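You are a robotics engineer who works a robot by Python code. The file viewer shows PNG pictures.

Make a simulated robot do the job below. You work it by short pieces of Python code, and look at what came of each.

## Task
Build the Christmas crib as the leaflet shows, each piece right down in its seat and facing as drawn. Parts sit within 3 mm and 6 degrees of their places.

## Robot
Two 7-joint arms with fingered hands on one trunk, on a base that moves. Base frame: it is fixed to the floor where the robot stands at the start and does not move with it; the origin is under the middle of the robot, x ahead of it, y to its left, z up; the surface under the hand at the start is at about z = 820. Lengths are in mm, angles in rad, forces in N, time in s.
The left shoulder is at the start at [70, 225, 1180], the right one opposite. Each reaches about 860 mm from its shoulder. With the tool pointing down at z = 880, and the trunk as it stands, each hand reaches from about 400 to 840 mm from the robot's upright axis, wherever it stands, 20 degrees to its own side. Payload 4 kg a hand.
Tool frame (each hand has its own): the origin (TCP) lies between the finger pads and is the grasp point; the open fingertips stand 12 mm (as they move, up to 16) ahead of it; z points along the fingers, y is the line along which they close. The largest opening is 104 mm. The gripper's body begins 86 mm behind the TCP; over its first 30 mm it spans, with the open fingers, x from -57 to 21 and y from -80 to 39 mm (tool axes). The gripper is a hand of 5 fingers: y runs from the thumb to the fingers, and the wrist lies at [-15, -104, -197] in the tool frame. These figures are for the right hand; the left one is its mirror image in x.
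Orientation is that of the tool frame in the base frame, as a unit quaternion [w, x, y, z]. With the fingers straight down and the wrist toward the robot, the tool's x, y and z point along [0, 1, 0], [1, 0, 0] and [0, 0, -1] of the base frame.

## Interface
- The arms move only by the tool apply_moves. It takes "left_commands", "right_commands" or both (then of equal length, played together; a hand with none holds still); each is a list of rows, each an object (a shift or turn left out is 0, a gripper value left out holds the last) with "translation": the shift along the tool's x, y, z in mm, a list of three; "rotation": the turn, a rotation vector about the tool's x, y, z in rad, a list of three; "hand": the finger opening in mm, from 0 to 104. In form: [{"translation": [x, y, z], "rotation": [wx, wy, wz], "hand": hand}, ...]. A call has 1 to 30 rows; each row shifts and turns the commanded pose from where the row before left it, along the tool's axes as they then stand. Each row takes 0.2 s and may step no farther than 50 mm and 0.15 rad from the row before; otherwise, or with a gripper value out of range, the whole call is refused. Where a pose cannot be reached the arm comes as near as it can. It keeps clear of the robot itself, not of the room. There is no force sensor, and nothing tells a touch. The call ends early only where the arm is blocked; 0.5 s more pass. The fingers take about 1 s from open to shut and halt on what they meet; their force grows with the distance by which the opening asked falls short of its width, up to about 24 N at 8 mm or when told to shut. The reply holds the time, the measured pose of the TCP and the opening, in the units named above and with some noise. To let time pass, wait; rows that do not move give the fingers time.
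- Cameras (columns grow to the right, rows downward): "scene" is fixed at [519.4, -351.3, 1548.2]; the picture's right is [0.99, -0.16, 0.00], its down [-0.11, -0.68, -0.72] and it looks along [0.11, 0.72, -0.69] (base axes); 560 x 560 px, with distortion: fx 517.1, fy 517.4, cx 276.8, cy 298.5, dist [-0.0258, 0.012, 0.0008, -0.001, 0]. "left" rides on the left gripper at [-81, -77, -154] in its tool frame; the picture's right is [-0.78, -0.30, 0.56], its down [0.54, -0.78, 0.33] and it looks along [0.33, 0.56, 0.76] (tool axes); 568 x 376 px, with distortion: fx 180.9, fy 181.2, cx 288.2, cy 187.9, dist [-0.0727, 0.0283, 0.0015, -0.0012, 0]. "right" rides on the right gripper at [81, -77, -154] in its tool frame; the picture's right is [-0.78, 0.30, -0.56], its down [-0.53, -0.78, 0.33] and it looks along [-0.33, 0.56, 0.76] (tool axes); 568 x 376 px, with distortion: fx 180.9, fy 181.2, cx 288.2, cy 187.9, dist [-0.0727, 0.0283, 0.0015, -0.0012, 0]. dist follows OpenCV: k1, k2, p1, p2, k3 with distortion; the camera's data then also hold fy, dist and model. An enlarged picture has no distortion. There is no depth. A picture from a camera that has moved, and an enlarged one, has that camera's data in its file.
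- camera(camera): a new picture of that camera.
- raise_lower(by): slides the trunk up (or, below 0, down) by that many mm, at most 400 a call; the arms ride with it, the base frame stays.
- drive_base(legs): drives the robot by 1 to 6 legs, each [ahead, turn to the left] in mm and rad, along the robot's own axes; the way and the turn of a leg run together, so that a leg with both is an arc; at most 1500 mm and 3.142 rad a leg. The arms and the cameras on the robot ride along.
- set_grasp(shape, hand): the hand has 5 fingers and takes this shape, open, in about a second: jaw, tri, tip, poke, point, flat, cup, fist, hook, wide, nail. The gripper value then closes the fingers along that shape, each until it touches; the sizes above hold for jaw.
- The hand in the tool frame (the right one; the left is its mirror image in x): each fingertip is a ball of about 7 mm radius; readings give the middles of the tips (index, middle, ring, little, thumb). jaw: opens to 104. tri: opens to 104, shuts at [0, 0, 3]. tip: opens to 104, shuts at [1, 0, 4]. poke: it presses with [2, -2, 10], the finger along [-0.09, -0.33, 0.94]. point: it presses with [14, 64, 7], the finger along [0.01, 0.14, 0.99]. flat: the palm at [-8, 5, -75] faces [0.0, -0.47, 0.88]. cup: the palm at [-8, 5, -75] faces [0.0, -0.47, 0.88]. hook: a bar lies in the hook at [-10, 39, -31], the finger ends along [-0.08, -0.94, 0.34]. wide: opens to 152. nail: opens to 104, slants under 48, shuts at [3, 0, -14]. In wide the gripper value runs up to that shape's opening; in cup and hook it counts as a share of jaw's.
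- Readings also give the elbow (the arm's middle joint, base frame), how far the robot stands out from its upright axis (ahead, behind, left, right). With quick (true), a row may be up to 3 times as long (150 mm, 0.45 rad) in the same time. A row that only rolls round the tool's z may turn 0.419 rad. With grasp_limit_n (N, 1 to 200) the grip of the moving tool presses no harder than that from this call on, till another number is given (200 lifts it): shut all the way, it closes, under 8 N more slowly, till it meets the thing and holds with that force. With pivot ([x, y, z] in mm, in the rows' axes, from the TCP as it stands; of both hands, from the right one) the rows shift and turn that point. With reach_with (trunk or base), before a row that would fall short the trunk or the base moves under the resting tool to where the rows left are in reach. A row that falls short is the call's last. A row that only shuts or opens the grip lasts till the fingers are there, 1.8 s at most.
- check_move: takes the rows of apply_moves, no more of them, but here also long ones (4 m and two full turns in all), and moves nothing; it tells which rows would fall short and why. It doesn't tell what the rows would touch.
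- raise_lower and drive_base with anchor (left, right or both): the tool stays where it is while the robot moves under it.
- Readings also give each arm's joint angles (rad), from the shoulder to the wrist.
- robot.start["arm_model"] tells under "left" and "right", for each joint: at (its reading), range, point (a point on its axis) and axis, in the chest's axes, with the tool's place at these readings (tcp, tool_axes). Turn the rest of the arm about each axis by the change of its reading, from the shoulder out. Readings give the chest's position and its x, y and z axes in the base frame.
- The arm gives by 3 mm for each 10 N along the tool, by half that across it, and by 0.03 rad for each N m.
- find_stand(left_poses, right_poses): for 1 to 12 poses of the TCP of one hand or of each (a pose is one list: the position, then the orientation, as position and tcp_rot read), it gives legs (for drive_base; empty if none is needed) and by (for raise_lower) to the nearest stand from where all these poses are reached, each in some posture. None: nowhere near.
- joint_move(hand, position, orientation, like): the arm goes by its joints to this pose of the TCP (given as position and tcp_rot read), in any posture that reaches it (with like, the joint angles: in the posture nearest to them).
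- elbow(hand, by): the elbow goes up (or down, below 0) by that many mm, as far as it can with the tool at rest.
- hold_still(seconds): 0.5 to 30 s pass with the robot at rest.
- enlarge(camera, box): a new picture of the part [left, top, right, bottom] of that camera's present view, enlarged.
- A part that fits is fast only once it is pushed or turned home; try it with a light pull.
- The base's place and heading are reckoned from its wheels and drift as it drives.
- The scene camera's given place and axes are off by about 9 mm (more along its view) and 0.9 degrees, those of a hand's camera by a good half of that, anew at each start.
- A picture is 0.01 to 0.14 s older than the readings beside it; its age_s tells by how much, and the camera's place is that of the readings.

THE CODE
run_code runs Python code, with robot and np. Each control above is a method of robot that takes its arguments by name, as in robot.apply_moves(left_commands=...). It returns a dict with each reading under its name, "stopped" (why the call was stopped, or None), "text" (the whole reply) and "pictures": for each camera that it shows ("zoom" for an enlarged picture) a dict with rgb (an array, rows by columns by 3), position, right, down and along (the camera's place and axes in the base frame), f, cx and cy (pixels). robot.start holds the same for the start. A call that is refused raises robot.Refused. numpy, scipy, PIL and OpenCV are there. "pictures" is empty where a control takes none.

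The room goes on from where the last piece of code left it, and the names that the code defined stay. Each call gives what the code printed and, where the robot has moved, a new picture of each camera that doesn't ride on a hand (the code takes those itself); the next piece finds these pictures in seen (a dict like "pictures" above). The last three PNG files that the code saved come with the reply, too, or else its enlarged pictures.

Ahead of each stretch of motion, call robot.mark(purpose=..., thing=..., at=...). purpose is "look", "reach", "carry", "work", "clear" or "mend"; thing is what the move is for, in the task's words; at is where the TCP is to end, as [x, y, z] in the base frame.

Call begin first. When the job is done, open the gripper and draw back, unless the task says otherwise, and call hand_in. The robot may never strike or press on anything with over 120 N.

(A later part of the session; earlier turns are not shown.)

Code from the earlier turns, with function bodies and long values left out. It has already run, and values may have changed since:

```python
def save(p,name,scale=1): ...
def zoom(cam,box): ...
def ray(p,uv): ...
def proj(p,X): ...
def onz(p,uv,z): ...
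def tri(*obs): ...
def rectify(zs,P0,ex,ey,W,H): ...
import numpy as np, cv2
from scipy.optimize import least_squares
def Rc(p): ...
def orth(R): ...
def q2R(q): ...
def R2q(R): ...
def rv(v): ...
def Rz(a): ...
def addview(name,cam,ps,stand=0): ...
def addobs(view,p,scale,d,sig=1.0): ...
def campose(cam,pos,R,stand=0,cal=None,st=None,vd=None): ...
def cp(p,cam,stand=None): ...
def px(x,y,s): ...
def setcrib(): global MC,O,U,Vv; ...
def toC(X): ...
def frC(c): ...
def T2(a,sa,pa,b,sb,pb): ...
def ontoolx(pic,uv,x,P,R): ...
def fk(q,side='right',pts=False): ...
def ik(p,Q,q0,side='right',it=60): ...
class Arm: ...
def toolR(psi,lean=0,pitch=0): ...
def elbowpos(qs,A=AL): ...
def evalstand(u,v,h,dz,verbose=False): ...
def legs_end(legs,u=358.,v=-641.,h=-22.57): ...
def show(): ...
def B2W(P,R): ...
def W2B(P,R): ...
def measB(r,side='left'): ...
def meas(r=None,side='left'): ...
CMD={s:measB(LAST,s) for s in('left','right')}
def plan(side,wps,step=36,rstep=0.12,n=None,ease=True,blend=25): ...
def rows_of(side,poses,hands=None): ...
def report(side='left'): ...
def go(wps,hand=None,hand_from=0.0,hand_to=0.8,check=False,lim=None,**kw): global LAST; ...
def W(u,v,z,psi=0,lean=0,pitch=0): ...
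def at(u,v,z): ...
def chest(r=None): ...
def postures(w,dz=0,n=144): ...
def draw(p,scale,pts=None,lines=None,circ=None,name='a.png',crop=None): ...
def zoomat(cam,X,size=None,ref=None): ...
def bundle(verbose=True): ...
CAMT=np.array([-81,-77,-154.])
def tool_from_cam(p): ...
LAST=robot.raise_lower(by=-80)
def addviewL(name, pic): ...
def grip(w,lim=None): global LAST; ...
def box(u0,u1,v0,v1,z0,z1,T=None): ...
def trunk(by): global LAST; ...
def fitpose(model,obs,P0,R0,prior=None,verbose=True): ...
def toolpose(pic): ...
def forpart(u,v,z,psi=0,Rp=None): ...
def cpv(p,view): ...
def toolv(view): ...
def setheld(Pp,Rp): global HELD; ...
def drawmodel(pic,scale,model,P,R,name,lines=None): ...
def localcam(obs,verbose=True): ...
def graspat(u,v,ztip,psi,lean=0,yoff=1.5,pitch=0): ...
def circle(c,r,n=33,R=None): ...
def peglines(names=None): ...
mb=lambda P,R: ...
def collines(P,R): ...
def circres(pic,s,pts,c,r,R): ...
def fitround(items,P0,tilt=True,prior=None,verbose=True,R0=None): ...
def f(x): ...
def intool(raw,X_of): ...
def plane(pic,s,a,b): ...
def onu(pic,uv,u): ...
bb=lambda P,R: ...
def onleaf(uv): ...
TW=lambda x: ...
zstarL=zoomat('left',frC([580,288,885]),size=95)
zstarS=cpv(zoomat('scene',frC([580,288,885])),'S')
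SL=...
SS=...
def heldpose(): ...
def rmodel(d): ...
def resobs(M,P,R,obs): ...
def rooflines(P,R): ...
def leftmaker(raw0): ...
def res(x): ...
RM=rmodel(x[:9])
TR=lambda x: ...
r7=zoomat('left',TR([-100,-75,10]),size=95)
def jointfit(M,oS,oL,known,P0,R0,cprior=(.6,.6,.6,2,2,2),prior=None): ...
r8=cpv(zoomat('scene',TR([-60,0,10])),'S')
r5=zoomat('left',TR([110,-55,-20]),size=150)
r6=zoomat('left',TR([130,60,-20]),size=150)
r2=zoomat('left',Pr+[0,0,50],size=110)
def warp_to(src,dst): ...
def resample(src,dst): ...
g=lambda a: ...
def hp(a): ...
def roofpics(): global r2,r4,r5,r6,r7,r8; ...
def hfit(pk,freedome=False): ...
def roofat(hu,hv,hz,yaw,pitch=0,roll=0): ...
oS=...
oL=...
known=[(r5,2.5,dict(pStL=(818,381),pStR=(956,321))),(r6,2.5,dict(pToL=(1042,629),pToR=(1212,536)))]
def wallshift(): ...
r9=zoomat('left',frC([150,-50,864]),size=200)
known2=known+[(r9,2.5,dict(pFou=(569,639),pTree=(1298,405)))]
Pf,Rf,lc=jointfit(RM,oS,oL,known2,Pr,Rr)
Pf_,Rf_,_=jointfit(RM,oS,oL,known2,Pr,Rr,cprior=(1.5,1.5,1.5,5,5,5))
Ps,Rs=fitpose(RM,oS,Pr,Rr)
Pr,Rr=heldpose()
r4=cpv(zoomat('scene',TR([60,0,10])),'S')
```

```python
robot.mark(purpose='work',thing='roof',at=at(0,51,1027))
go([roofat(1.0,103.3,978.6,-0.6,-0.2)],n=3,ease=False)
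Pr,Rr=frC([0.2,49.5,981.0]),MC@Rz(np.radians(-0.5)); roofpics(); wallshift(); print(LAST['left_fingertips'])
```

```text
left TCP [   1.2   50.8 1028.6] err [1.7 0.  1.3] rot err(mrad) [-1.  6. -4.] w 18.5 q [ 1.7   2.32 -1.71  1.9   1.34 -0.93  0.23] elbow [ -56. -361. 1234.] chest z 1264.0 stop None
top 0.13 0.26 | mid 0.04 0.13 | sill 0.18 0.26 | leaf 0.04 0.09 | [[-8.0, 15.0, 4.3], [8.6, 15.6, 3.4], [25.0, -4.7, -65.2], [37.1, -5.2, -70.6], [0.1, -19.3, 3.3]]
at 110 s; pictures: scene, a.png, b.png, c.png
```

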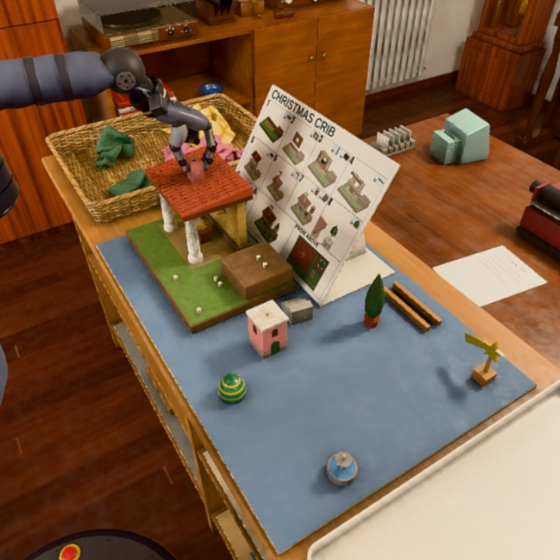

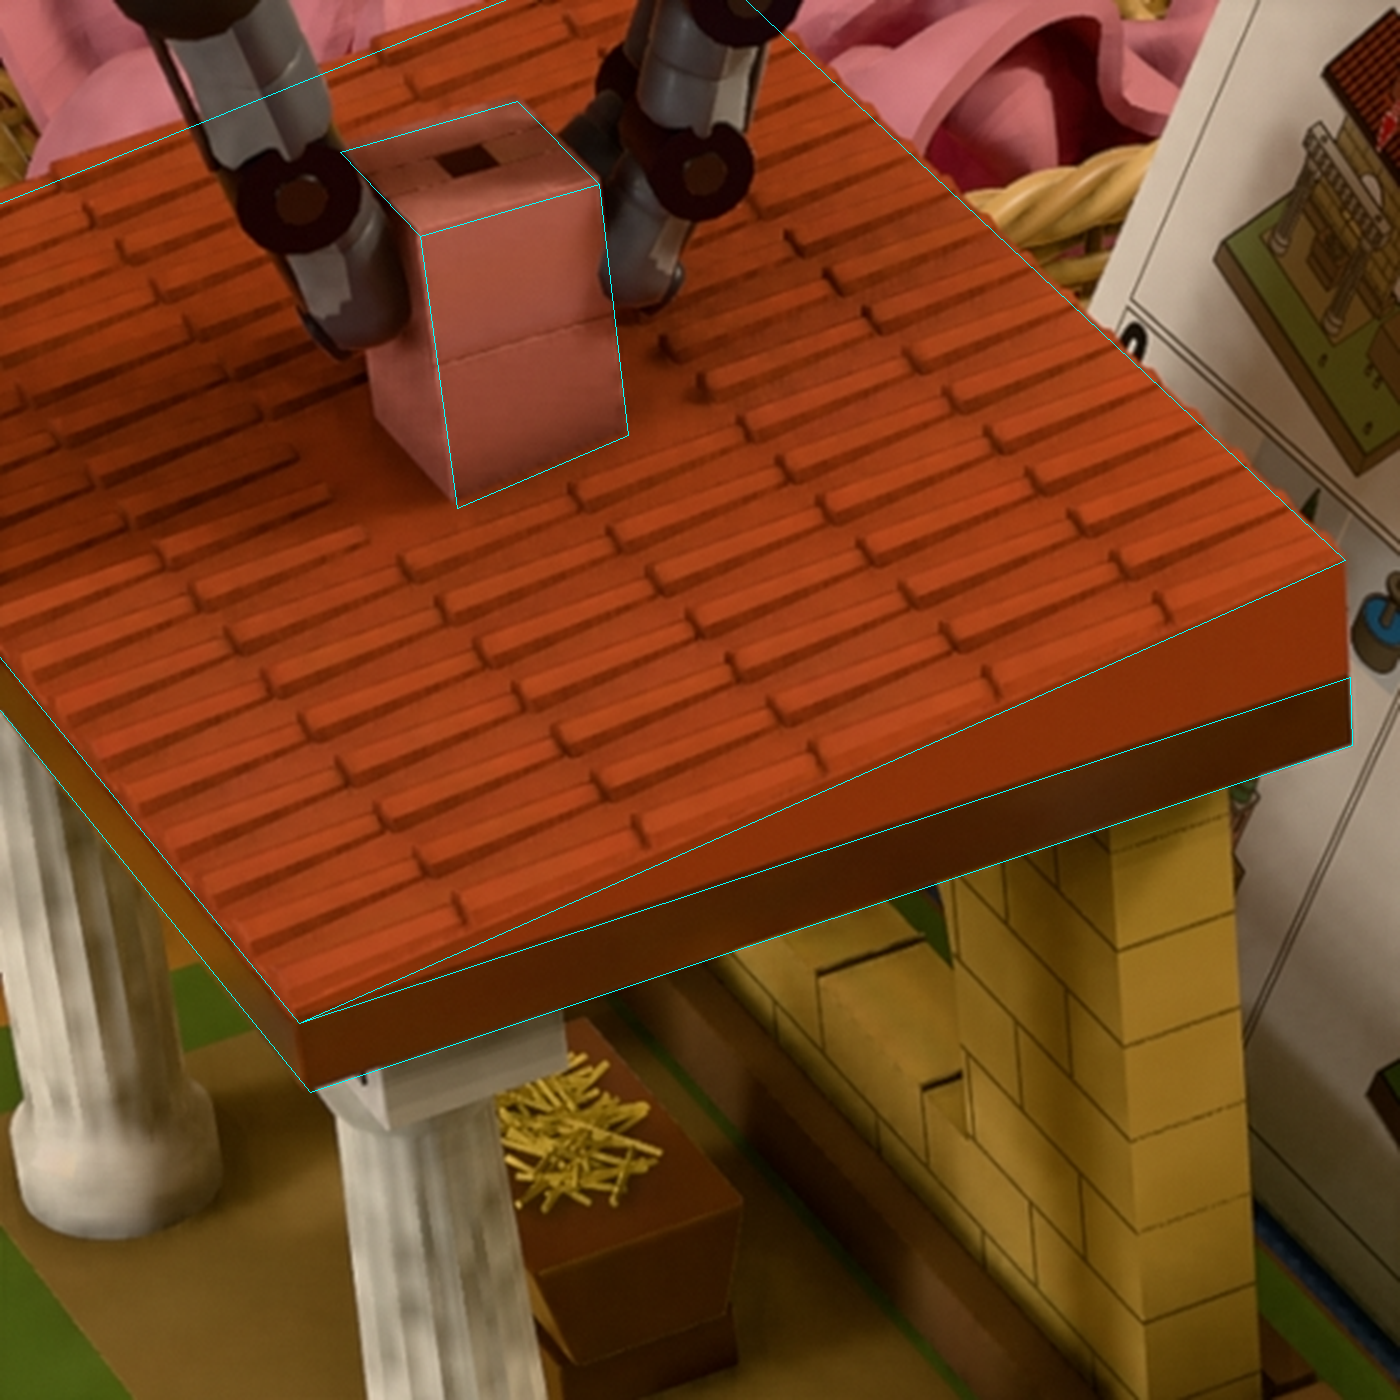

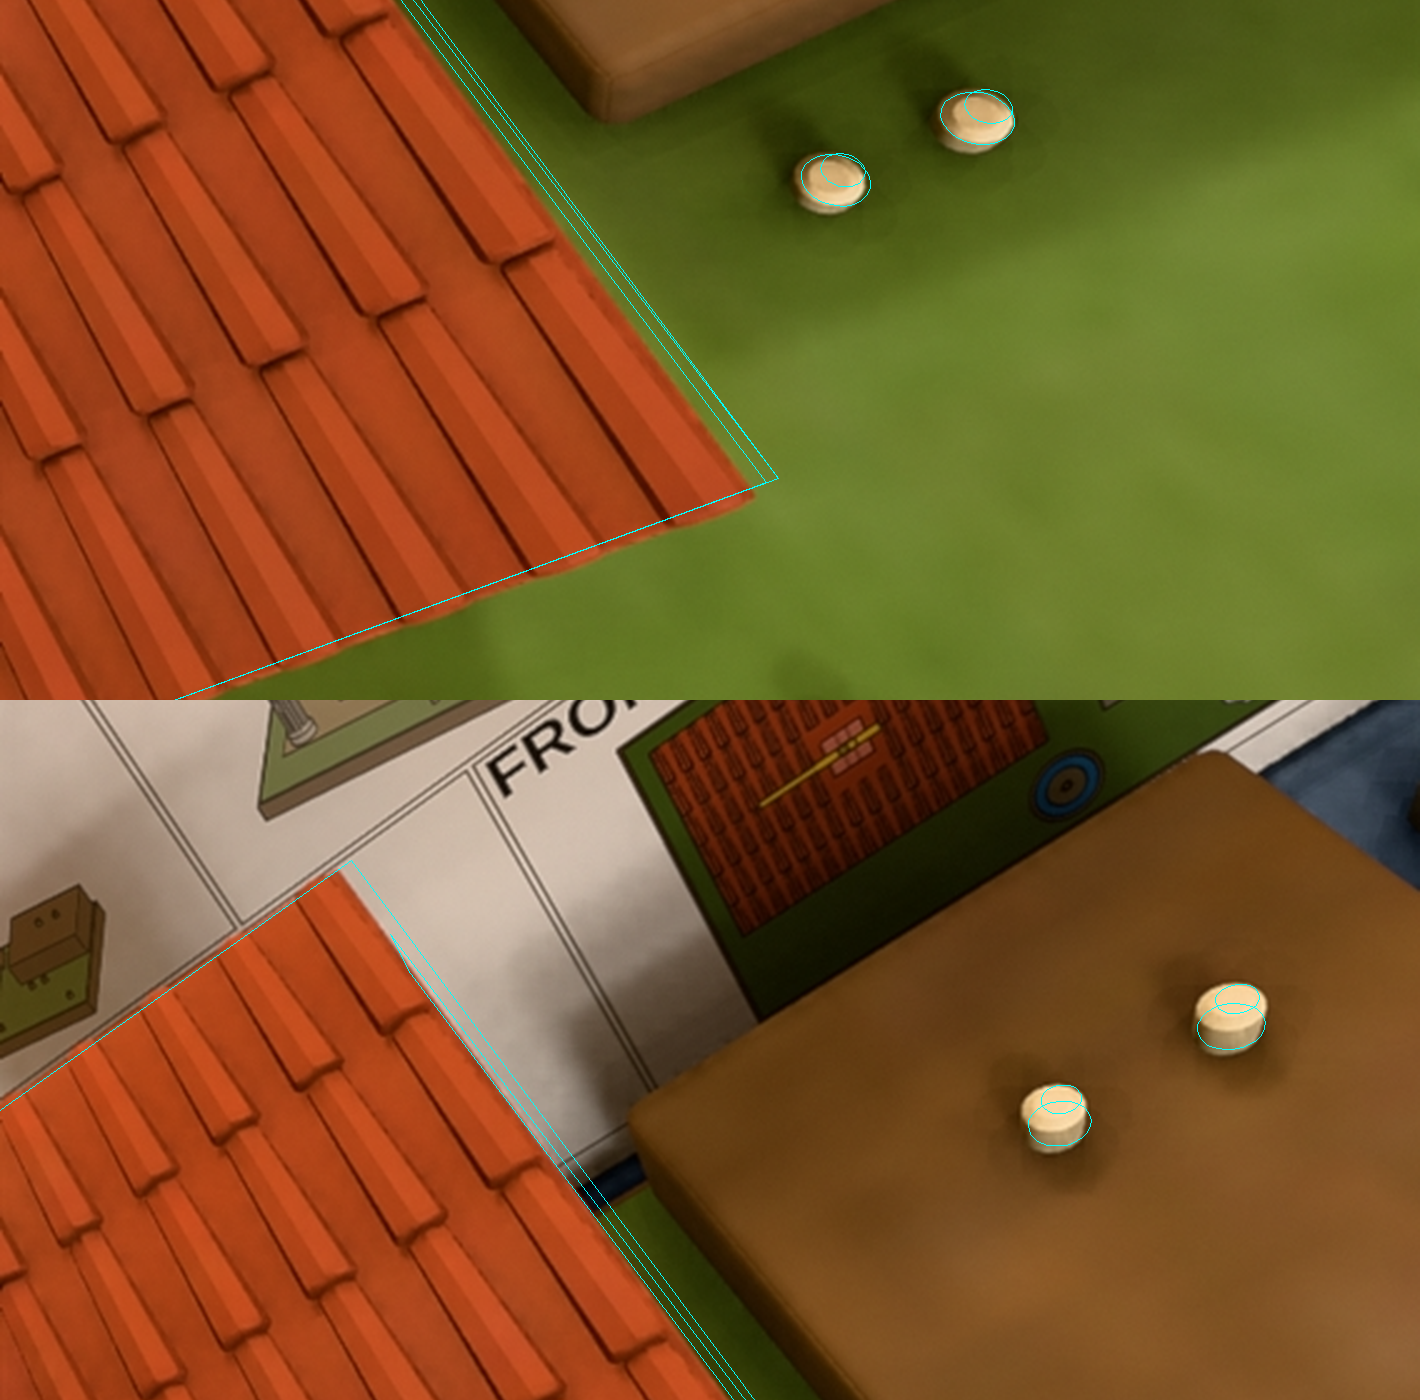

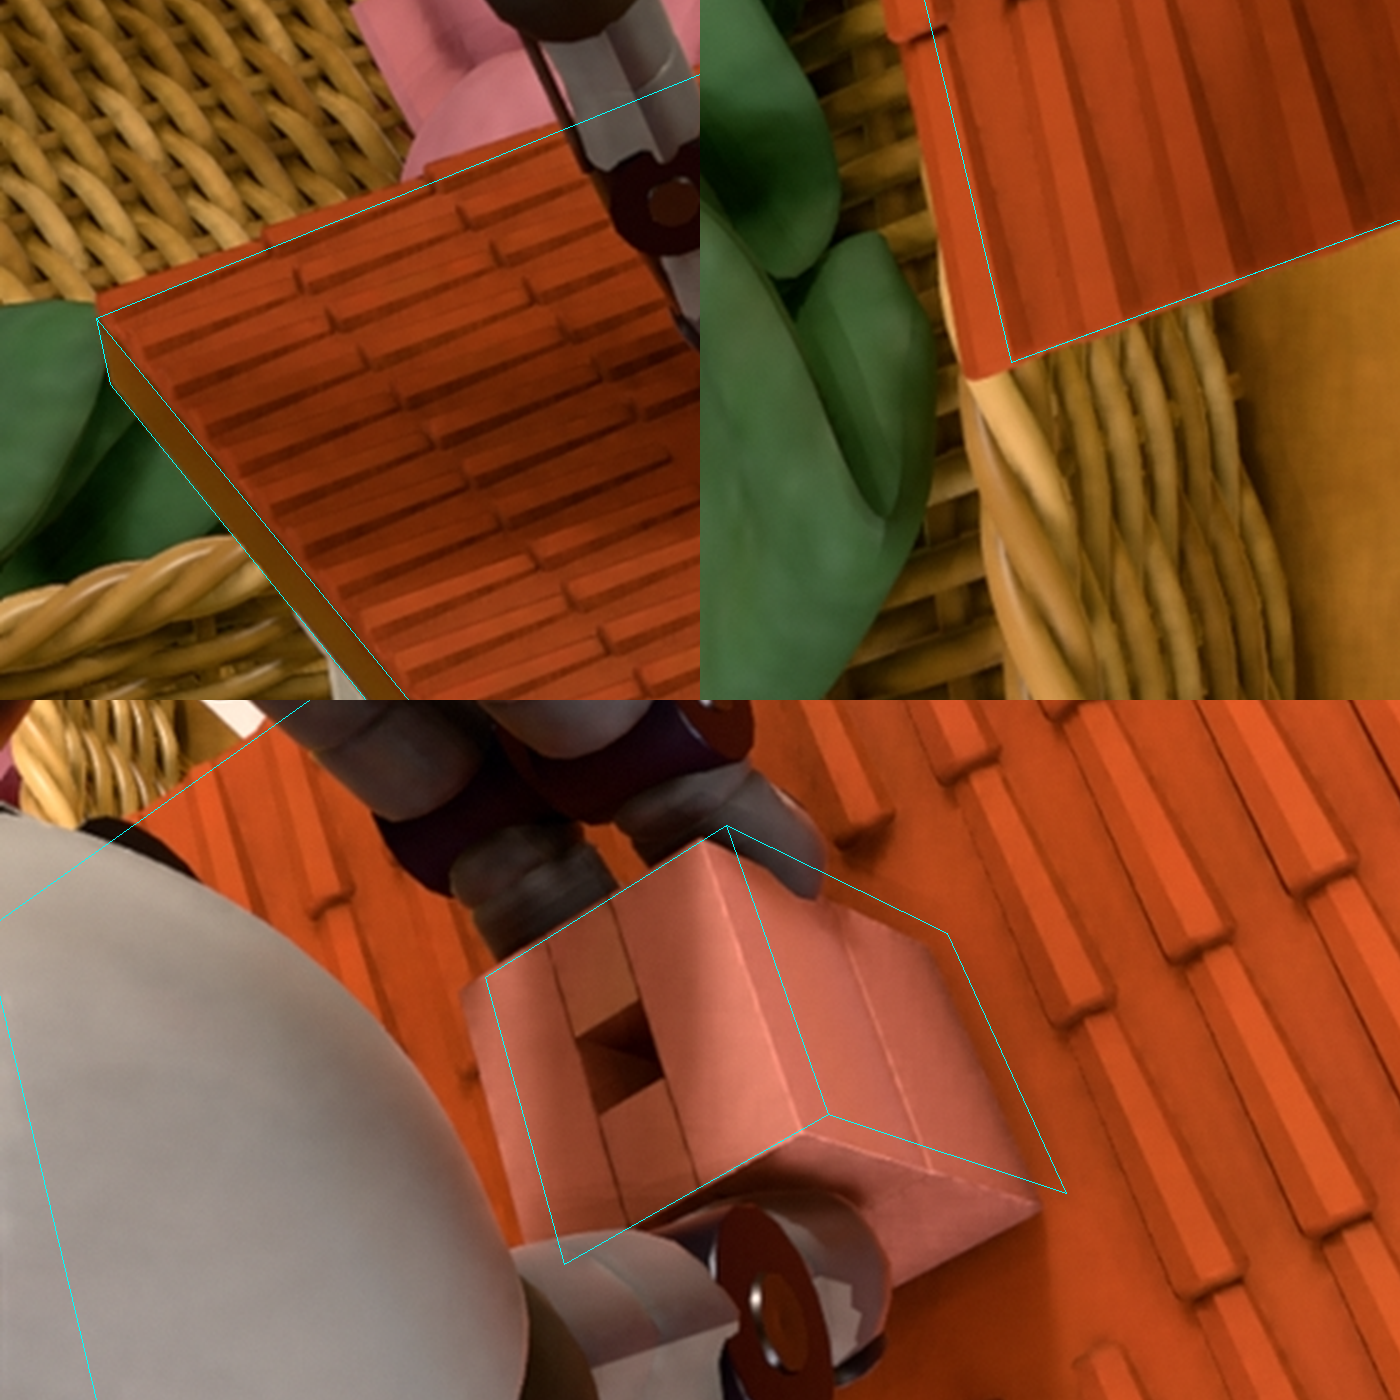

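```python
oS=[(r4,2.5,dict(FR=(308,1089),FRs=(296,1019),BR=(1352,745),BRs=(1349,676),BRw=(1344,557),cBL=(514,97),cBR=(596,179),cFR=(417,232),h=(467,161),mFR=(437,365),bFR=(453,503))),(r8,2.5,dict(FL=(110,783),FLs=(96,714)))]
oL=[(r5,2.5,dict(FRs=(756,695))),(r6,2.5,dict(BRw=(336,371))),(r7,2.5,dict(FLs=(670,481))),(r2,2.5,dict(cBR=(703,236),cFR=(801,532),cBL=(459,389),h=(620,458),bFR=(1041,606),mFR=(931,570)))]
known=[(r5,2.5,dict(pStL=(835,374),pStR=(980,312))),(r6,2.5,dict(pToL=(1055,603),pToR=(1232,501)))]
Proof,Rroof,lc=jointfit(RM,oS,oL,known,Pr,Rr)
print('hole',toC(Proof+Rroof@np.array(RM['h'])))
for ln in (0,-8,-15):
    for nm,w in (('pick',graspat(586.1,291.4,904,0,ln)),('hover',graspat(586.1,291.4,945,0,ln)),('place',graspat(0,50,1092,0,ln+2.5)),('placeH',graspat(0,50,1125,0,ln+2.5))):
        qs,D,E=postures(w); print(ln,nm,round(D),None if qs is None else (len(qs),np.round(qs[len(qs)//2],2)))
for ln in (0,-8,-15):
    wps=[W(0,51,1075),W(130,55,1078),W(330,90,1040),W(520,235,975,0,ln),graspat(586.1,291.4,945,0,ln),graspat(586.1,291.4,904,0,ln)]
    print(ln,go(wps,check=True,step=42)[:400])
```

```text
pose [-9.000e-01  4.960e+01  9.812e+02] [-0.    0.13 -0.54] cam [ 0.4  0.3 -1.1 -3.   0.1 -0.4]
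[-0.1 -0.   0.   0.1 -0.3 -0.3 -0.3 -0.2 -0.3  0.1  0.2  0.1  0.2  0.1
  0.2 -0.   0.1  0.4 -0.   0.6  0.2  0.1 -0.3 -0.7 -0.2 -0.2 -0.  -0.1
  0.1 -0.4  0.7 -0.2 -0.3  0.2 -0.1 -0.1 -0.1  0.1 -0.1 -0.2 -0.1  0.
 -0.1  0.1  0.1  0.3  0.2 -0.  -0.1  0.  -0.2  0.3]
hole [-7.24096461e-01  4.99336476e+01  1.03985435e+03]
0 pick 621 (576, array([ 1.  ,  0.09, -0.02,  0.63,  2.85,  1.09, -2.53]))
0 hover 612 (576, array([ 1.02,  0.09, -0.01,  0.74,  2.87,  1.2 , -2.57]))
0 place 398 (576, array([-0.37,  0.79,  1.39,  1.93, -2.26,  1.82,  3.05]))
0 placeH 402 (576, array([-0.32,  0.87,  1.41,  1.91, -2.26,  1.91,  3.06]))
-8 pick 609 (576, array([ 0.93,  0.13, -0.01,  0.76,  3.01,  1.07, -2.54]))
-8 hover 600 (576, array([ 0.95,  0.14, -0.01,  0.85,  3.01,  1.18, -2.56]))
-8 place 418 (576, array([-0.47,  0.81,  1.45,  1.85, -2.09,  1.75,  3.11]))
-8 placeH 422 (576, array([-0.44,  0.88,  1.49,  1.83, -2.08,  1.84,  3.13]))
-15 pick 601 (576, array([ 0.87,  0.17, -0.01,  0.84,  3.14,  1.03, -2.54]))
-15 hover 591 (576, array([ 0.89,  0.18, -0.  ,  0.93, -3.14,  1.14, -2.55]))
-15 place 436 (576, array([-0.57,  0.82,  1.49,  1.77, -1.94,  1.68, -3.13]))
-15 placeH 439 (576, array([-0.55,  0.88,  1.54,  1.76, -1.93,  1.77, -3.1 ]))
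0 every row is in reach
left fingertips at the last pose, as now bent (base frame): [[964.0, 150.0, 902.0], [958.0, 166.0, 903.0], [932.0, 172.0, 971.0], [928.0, 183.0, 976.0], [929.0, 144.0, 903.0]]
-8 every row is in reach
left fingertips at the last pose, as now bent (base frame): [[963.0, 150.0, 903.0], [958.0, 166.0, 902.0], [929.0, 181.0, 967.0], [924.0, 193.0, 970.0], [929.0, 144.0, 903.0]]
-15 every row is in reach
left fingertips at the last pose, as now bent (base frame): [[964.0, 150.0, 904.0], [958.0, 166.0, 901.0], [926.0, 188.0, 962.0], [921.0, 200.0, 964.0], [929.0, 144.0, 903.0]]
at 110 s; pictures: scene
```

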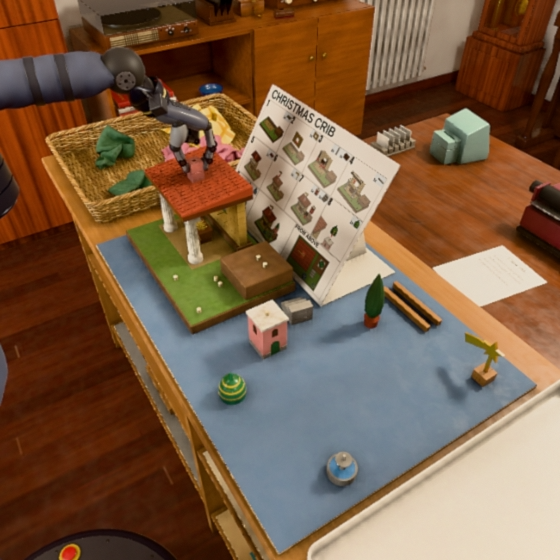

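```python
LN=-6
Pc,Rc0=B2W(*CMD['left']); c0=toC(Pc)
robot.mark(purpose='clear',thing='roof',at=at(c0[0],c0[1],1075))
grip(42)
wps=[(Pc+[0,0,48],Rc0),W(130,55,1078),W(330,90,1040),W(520,235,980,0,LN),graspat(586.1,291.4,942,0,LN,yoff=0.5)]
t=go(wps,check=True,step=42); print(t[:60])
if t.startswith('every'):
    robot.mark(purpose='reach',thing='star',at=at(586,292,908))
    go(wps,step=42,hand=32,hand_from=0.4,hand_to=0.8)
```

```text
left TCP [   0.    51.5 1026.2] err [ 0.5  0.6 -1.1] rot err(mrad) [-6.  3. -4.] w 41.9 q [ 1.7   2.32 -1.72  1.9   1.34 -0.92  0.23] elbow [ -55. -362. 1235.] chest z 1263.9 stop None
[[-7.8, 27.8, 4.1], [9.2, 27.9, 4.4], [24.9, -6.9, -57.3], [35.6, -9.3, -62.7], [0.1, -29.6, 3.1]]
every row is in reach
left fingertips at the last pose, as n
left TCP [588.2 289.5 943.6] err [ 2.4 -2.4 -2.1] rot err(mrad) [-2.  3. -9.] w 31.3 q [ 1.4   0.51 -1.68  0.84  1.01 -0.92  1.22] elbow [ 317.  -11. 1213.] chest z 1265.4 stop None
at 116 s; pictures: scene
```

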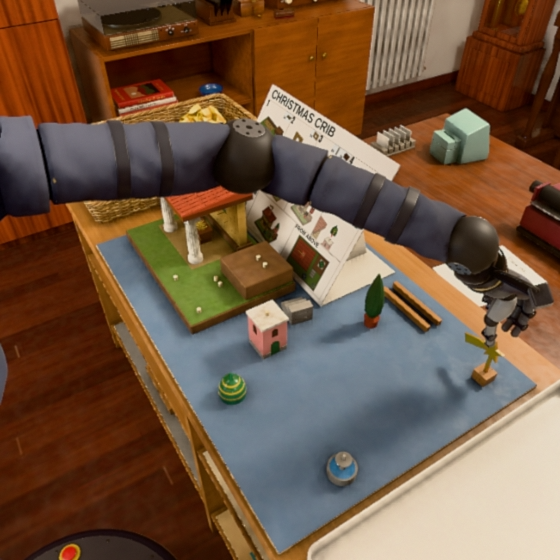

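```python
sL2=zoomat('left',frC([575,291,888]),size=95); save(sL2,'a.png',2.5)
sS2=cpv(zoomat('scene',frC([580,291,905])),'S'); save(sS2,'b.png',2.5)
print(LAST['left_fingertips'])
```

```text
[[-8.0, 22.5, 3.9], [9.3, 23.6, 3.9], [24.9, -6.6, -55.1], [35.5, -8.6, -61.7], [0.1, -23.2, 3.7]]
at 116 s; pictures: a.png, b.png
```

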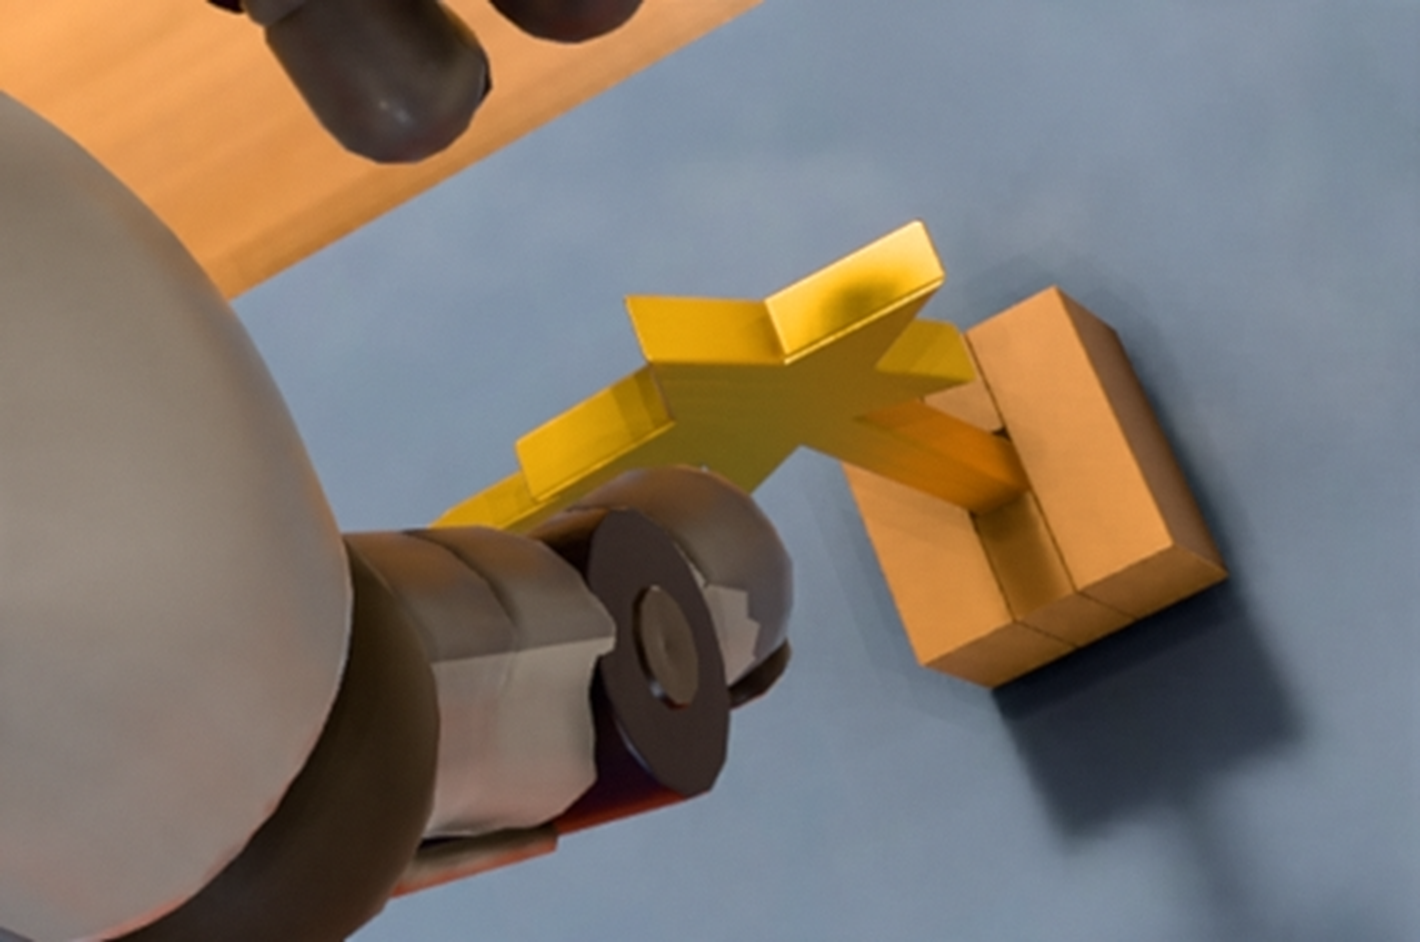

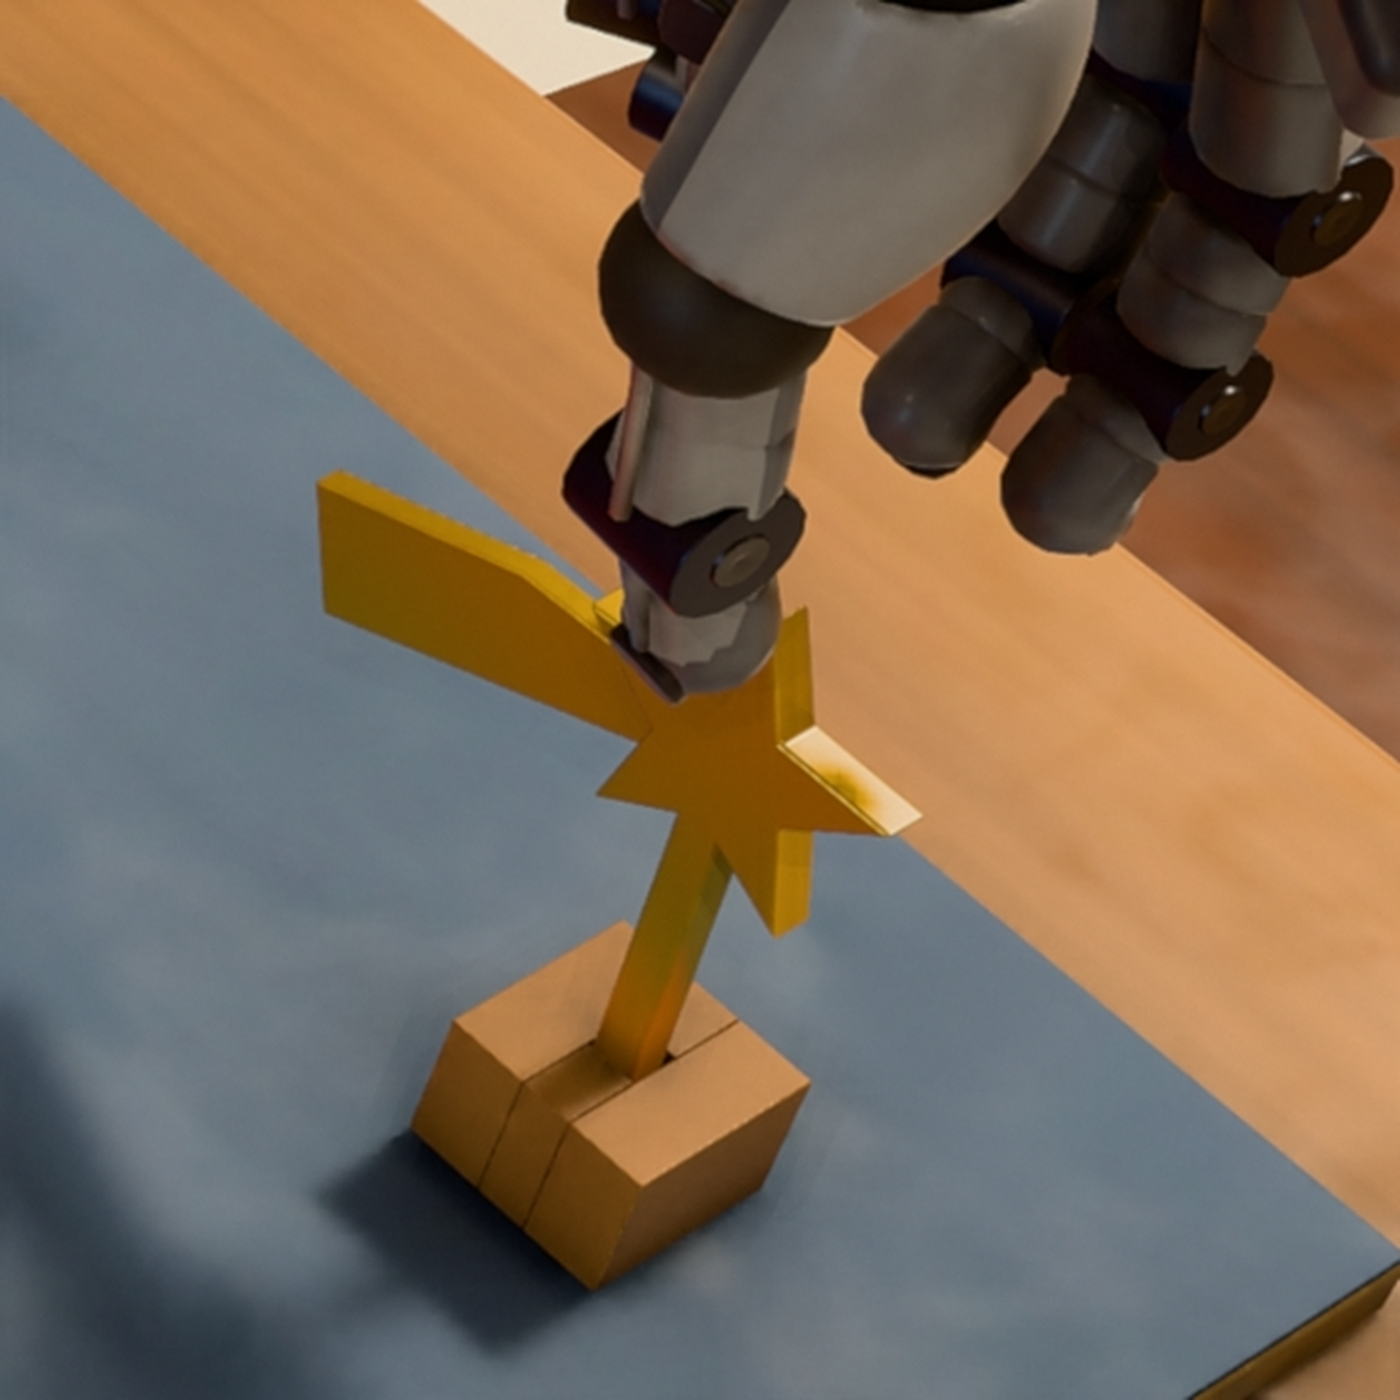

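```python
SL2=dict(top=(648,362),topB=(625,296),rt=(945,279),rtB=(919,219),itr=(786,363),itl=(674,424),lt=(536,503),ltB=(514,443),ir=(876,371),lr=(976,378),sr=(855,419),sl=(801,445),hFL=(923,665),hFR=(1173,543),hBR=(1056,286),hFLb=(990,688),hFRb=(1228,576))
for k in SL2: print(k,T2(sL2,2.5,SL2[k],zstarS,2.5,SS[k])[0],T2(sL2,2.5,SL2[k],zstarL,2.5,SL[k]))
def smodel(Ro,ri,t,L=70):
    M={}; 
    for k,a,r_ in (('top',90,Ro),('rt',18,Ro),('lr',-54,Ro),('ll',-126,Ro),('lt',162,Ro),('itr',54,ri),('itl',126,ri),('ir',-18,ri),('il',198,ri)):
        M[k]=(r_*np.cos(np.radians(a)),-t/2,r_*np.sin(np.radians(a))); M[k+'B']=(M[k][0],t/2,M[k][2])
    return M
keys=list(smodel(1,1,1)); sub=lambda d:{k:v for k,v in d.items() if k in keys}
mk2=leftmaker(sL2)
def hmodel(a,h): return dict(hFL=(-a,-a,h),hFR=(a,-a,h),hBR=(a,a,h),hBL=(-a,a,h),hFLb=(-a,-a,0),hFRb=(a,-a,0))
subh=lambda d:{k:v for k,v in d.items() if k[0]=='h'}
def shiftcam(q,x):
    q=dict(q); q['position']=q['position']+x[:3]; Q=rv(x[3:]/1000)
    for k in ('right','down','along'): q[k]=Q@q[k]
    return q
def res(x):
    M=smodel(*x[:3]); P=frC(x[3:6]); R=MC@rv(x[6:9]/1000); c1=shiftcam(zstarL,x[9:15]); c2=mk2(sL2,x[15:21])
    Hm=hmodel(x[21],x[22]); Ph=frC(x[23:26]); Rh=MC@Rz(x[26]/1000); pri=np.array([.6,.6,.6,2,2,2])
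    return np.r_[resobs(M,P,R,[(zstarS,2.5,sub(SS)),(c1,2.5,sub(SL)),(c2,2.5,sub(SL2))]),resobs(Hm,Ph,Rh,[(zstarS,2.5,subh(SS)),(c1,2.5,subh(SL)),(c2,2.5,subh(SL2))]),x[9:15]/pri*.25,x[15:21]/pri*.25]
s=least_squares(res,np.r_[21.5,9.3,5.5,586,292,901,0,0,0,np.zeros(12),14,20,588,293,831,0]); x=s.x
print('star',np.round(x[:6],2),np.round(np.degrees(x[6:9]/1000),2),'cams',np.round(x[9:21],1),'holder',np.round(x[21:],1),'rms',np.std(s.fun).round(2))
SM=smodel(*x[:3]); Pst=frC(x[3:6]); Rst=MC@rv(x[6:9]/1000); Pho=frC(x[23:26]); c2=mk2(sL2,x[15:21]); print('hole bottom in star frame',np.round(Rst.T@(Pho-Pst),1))
Pc,Rc0=B2W(*CMD['left']); Pm,Rm=meas(); print('cam-corrected TCP err',np.round((c2['position']-Rc0@CAMT-Pc)@MC,1))
```

```text
top [586.7 286.1 926.4] (array([585.1, 287.9, 922.7]), [0.62, 0.62])
topB [586.6 291.8 926.2] (array([585.1, 293.6, 922.7]), [0.58, 0.58])
rt [607.2 286.7 912.2] (array([605.8, 288.3, 908.9]), [0.76, 0.76])
rtB [607.2 292.1 912.2] (array([605.9, 293.7, 908.9]), [0.66, 0.66])
itr [592.5 286.6 912. ] (array([591.1, 288.1, 908.8]), [0.67, 0.67])
itl [581.7 286.5 911.9] (array([580.3, 287.9, 908.6]), [0.57, 0.57])
lt [567.5 286.4 910.7] (array([565.7, 287.9, 907.2]), [0.67, 0.67])
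ltB [567.  292.1 910.2] (array([565.5, 293.4, 907.3]), [0.63, 0.63])
ir [596.5 286.2 902.5] (array([594.8, 288. , 898.4]), [0.76, 0.76])
lr [600.5 286.9 888. ] (array([599.3, 288.4, 884.8]), [0.71, 0.71])
sr [590.8 286.5 893.9] (array([589.7, 287.8, 890.7]), [0.39, 0.39])
sl [585.2 286.8 893.3] (array([583.9, 288.1, 890.2]), [0.63, 0.63])
hFL [576.4 275.9 854.4] (array([575.1, 277. , 851.3]), [0.74, 0.74])
hFR [603.6 276.2 854.4] (array([602.5, 277.2, 851.4]), [0.71, 0.71])
hBR [603.7 303.3 854.6] (array([602.5, 304.7, 851.6]), [0.8, 0.8])
hFLb [576.4 276.1 835. ] (array([575.1, 277. , 832.1]), [0.68, 0.68])
hFRb [603.7 276.1 835.2] (array([602.5, 277. , 832.4]), [0.74, 0.74])
star [ 21.29   9.28   5.66 585.95 291.97 901.88] [ 0.41 -2.48  0.08] cams [ 0.2 -0.2  0.4 -0.2 -1.3 -0.9  0.3  0.3 -0.   0.3 -1.2 -0.1] holder [ 13.8  19.4 588.7 292.  832.4   2.1] rms 0.11
hole bottom in star frame [ -0.2  -0.5 -69.6]
cam-corrected TCP err [ 2.5 -3.2 -0.5]
at 116 s; pictures: none, as the robot has not moved
```

```python
g=graspat(586.0-2.2,292.0+2.6,903.8+1.3,0.3,LN,yoff=0.5)
go([g],step=13,hand=24)
grip(0,14)
sL3=zoomat('left',frC([580,291,885]),size=110); save(sL3,'a.png',2.5)
sS3=cpv(zoomat('scene',frC([580,291,895])),'S'); save(sS3,'b.png',2.5)
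```

```text
left TCP [584.5 293.7 906.9] err [ 1.1 -1.4 -1.9] rot err(mrad) [-0. -1. -3.] w 23.7 q [ 1.33  0.47 -1.67  0.74  1.   -0.85  1.21] elbow [ 329.  -14. 1191.] chest z 1265.4 stop None
left TCP [584.6 293.9 906.4] err [ 1.2 -1.2 -2.4] rot err(mrad) [ 2.  0. -3.] w 1.9 q [ 1.33  0.47 -1.67  0.74  1.   -0.85  1.21] elbow [ 330.  -19. 1192.] chest z 1265.4 stop None
[[-9.1, 5.7, 4.3], [9.5, 5.6, 3.2], [24.9, -7.2, -59.8], [36.5, -8.2, -66.6], [-0.4, -8.9, 2.6]]
at 119 s; pictures: scene, a.png, b.png
```

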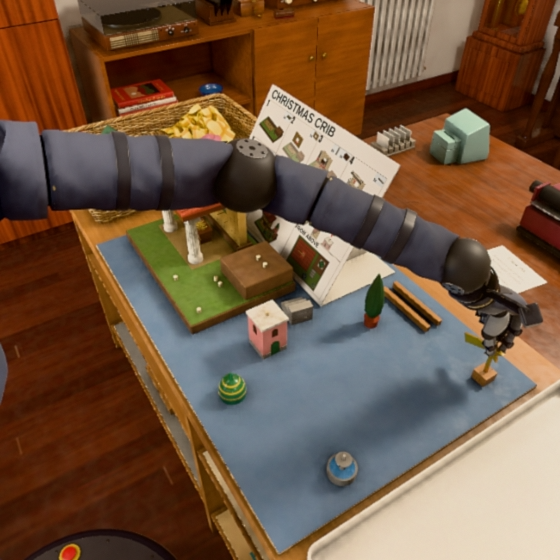

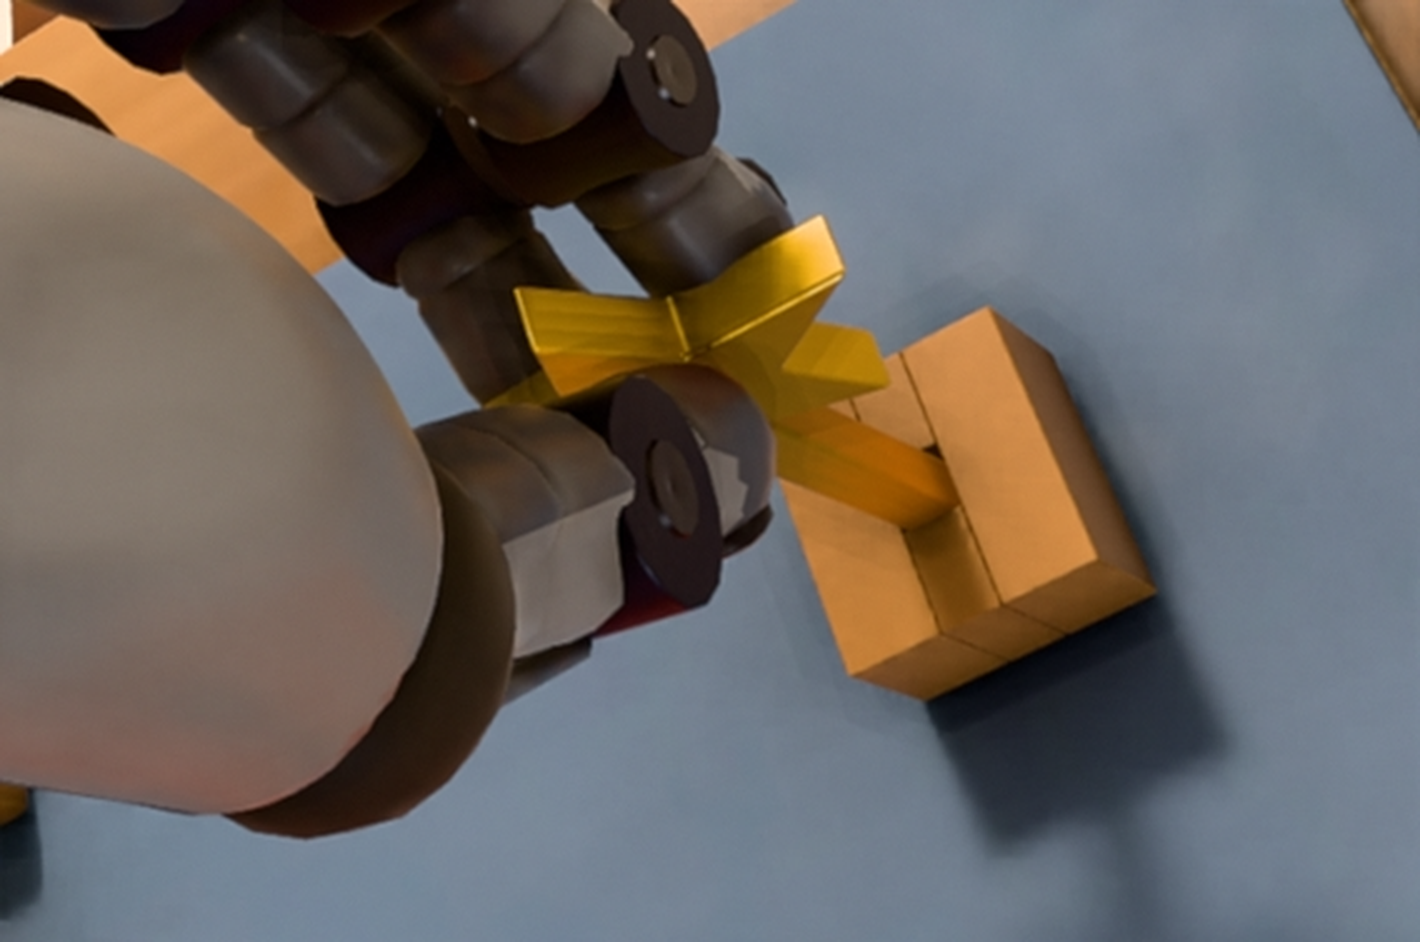

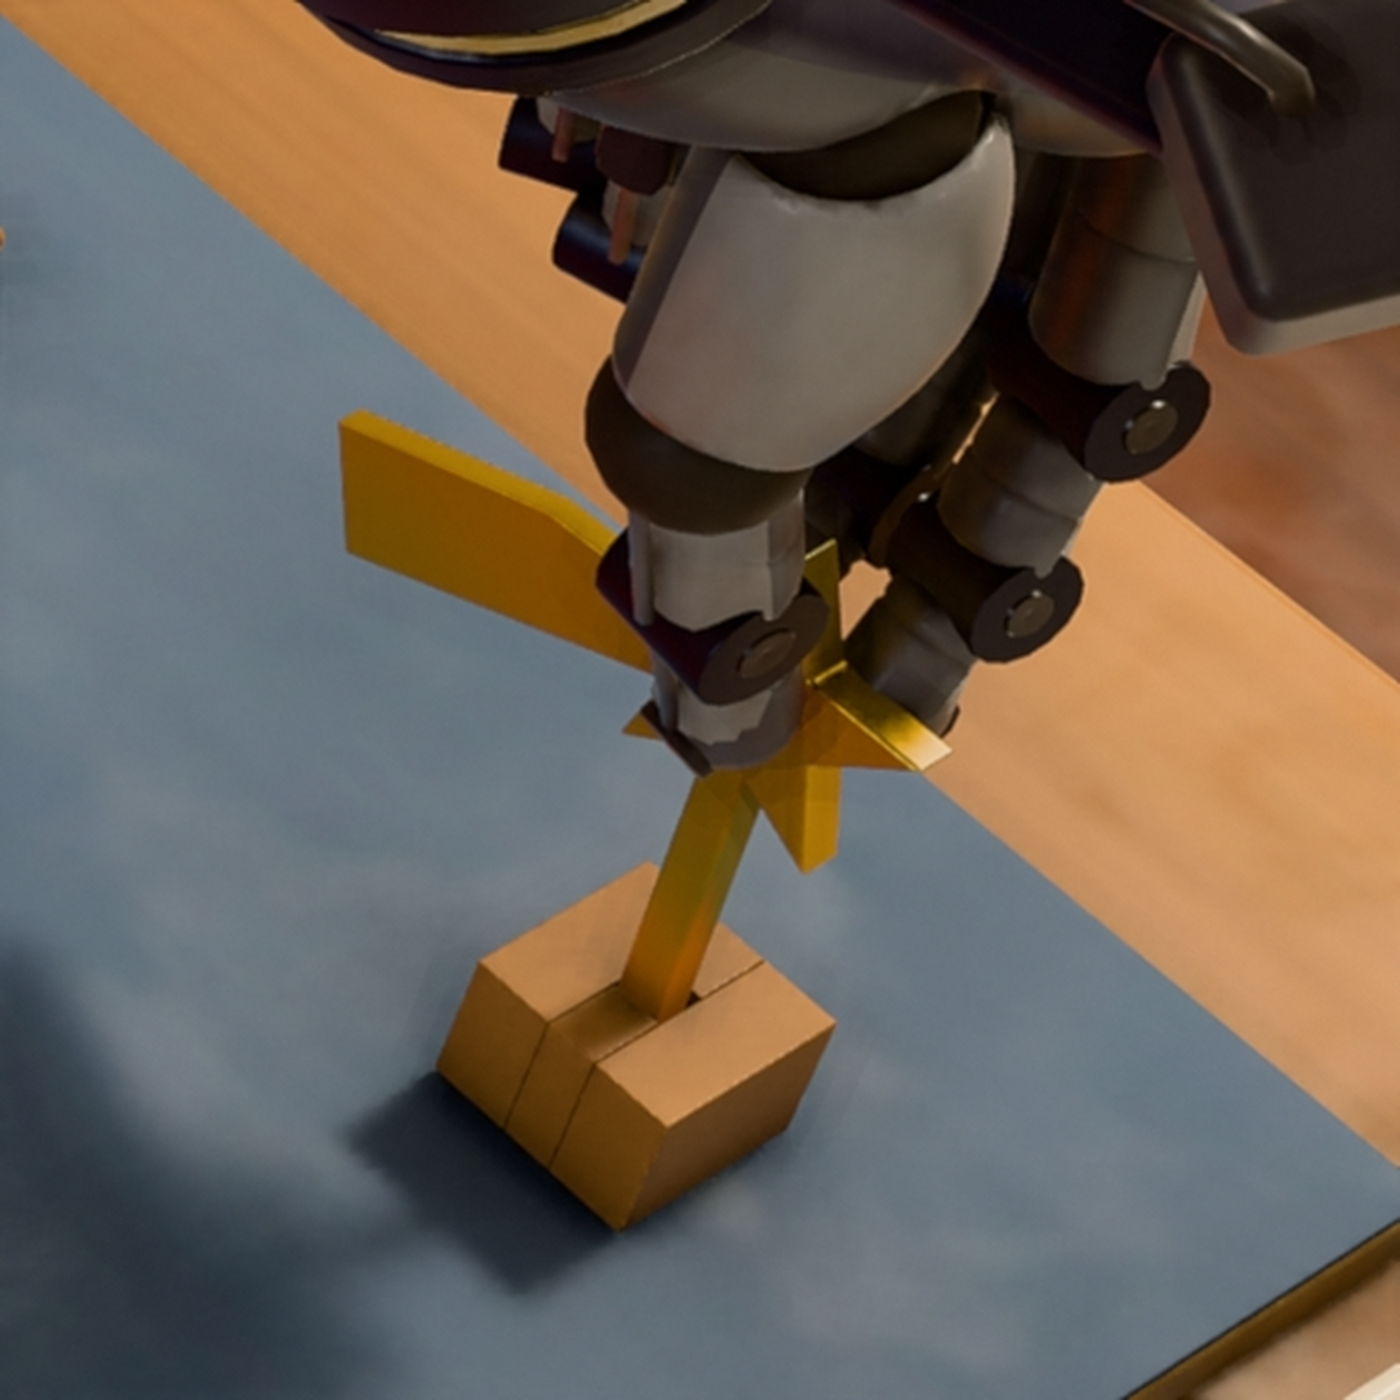

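```python
setheld(Pst,Rst)
Pc,Rc0=B2W(*CMD['left'])
robot.mark(purpose='carry',thing='star',at=at(0,51,1095))
go([(Pc+[0,0,30],Rc0)],step=10)
sL4=zoomat('left',frC([585,291,895]),size=110); save(sL4,'a.png',2.5)
sS4=cpv(zoomat('scene',frC([580,291,895])),'S'); save(sS4,'b.png',2.5)
```

```text
left TCP [585.5 292.7 937.2] err [ 2.1 -2.4 -1.6] rot err(mrad) [ 2.  0. -3.] w 1.9 q [ 1.38  0.5  -1.65  0.81  0.99 -0.92  1.21] elbow [ 319.  -11. 1209.] chest z 1265.4 stop None
at 121 s; pictures: scene, a.png, b.png
```

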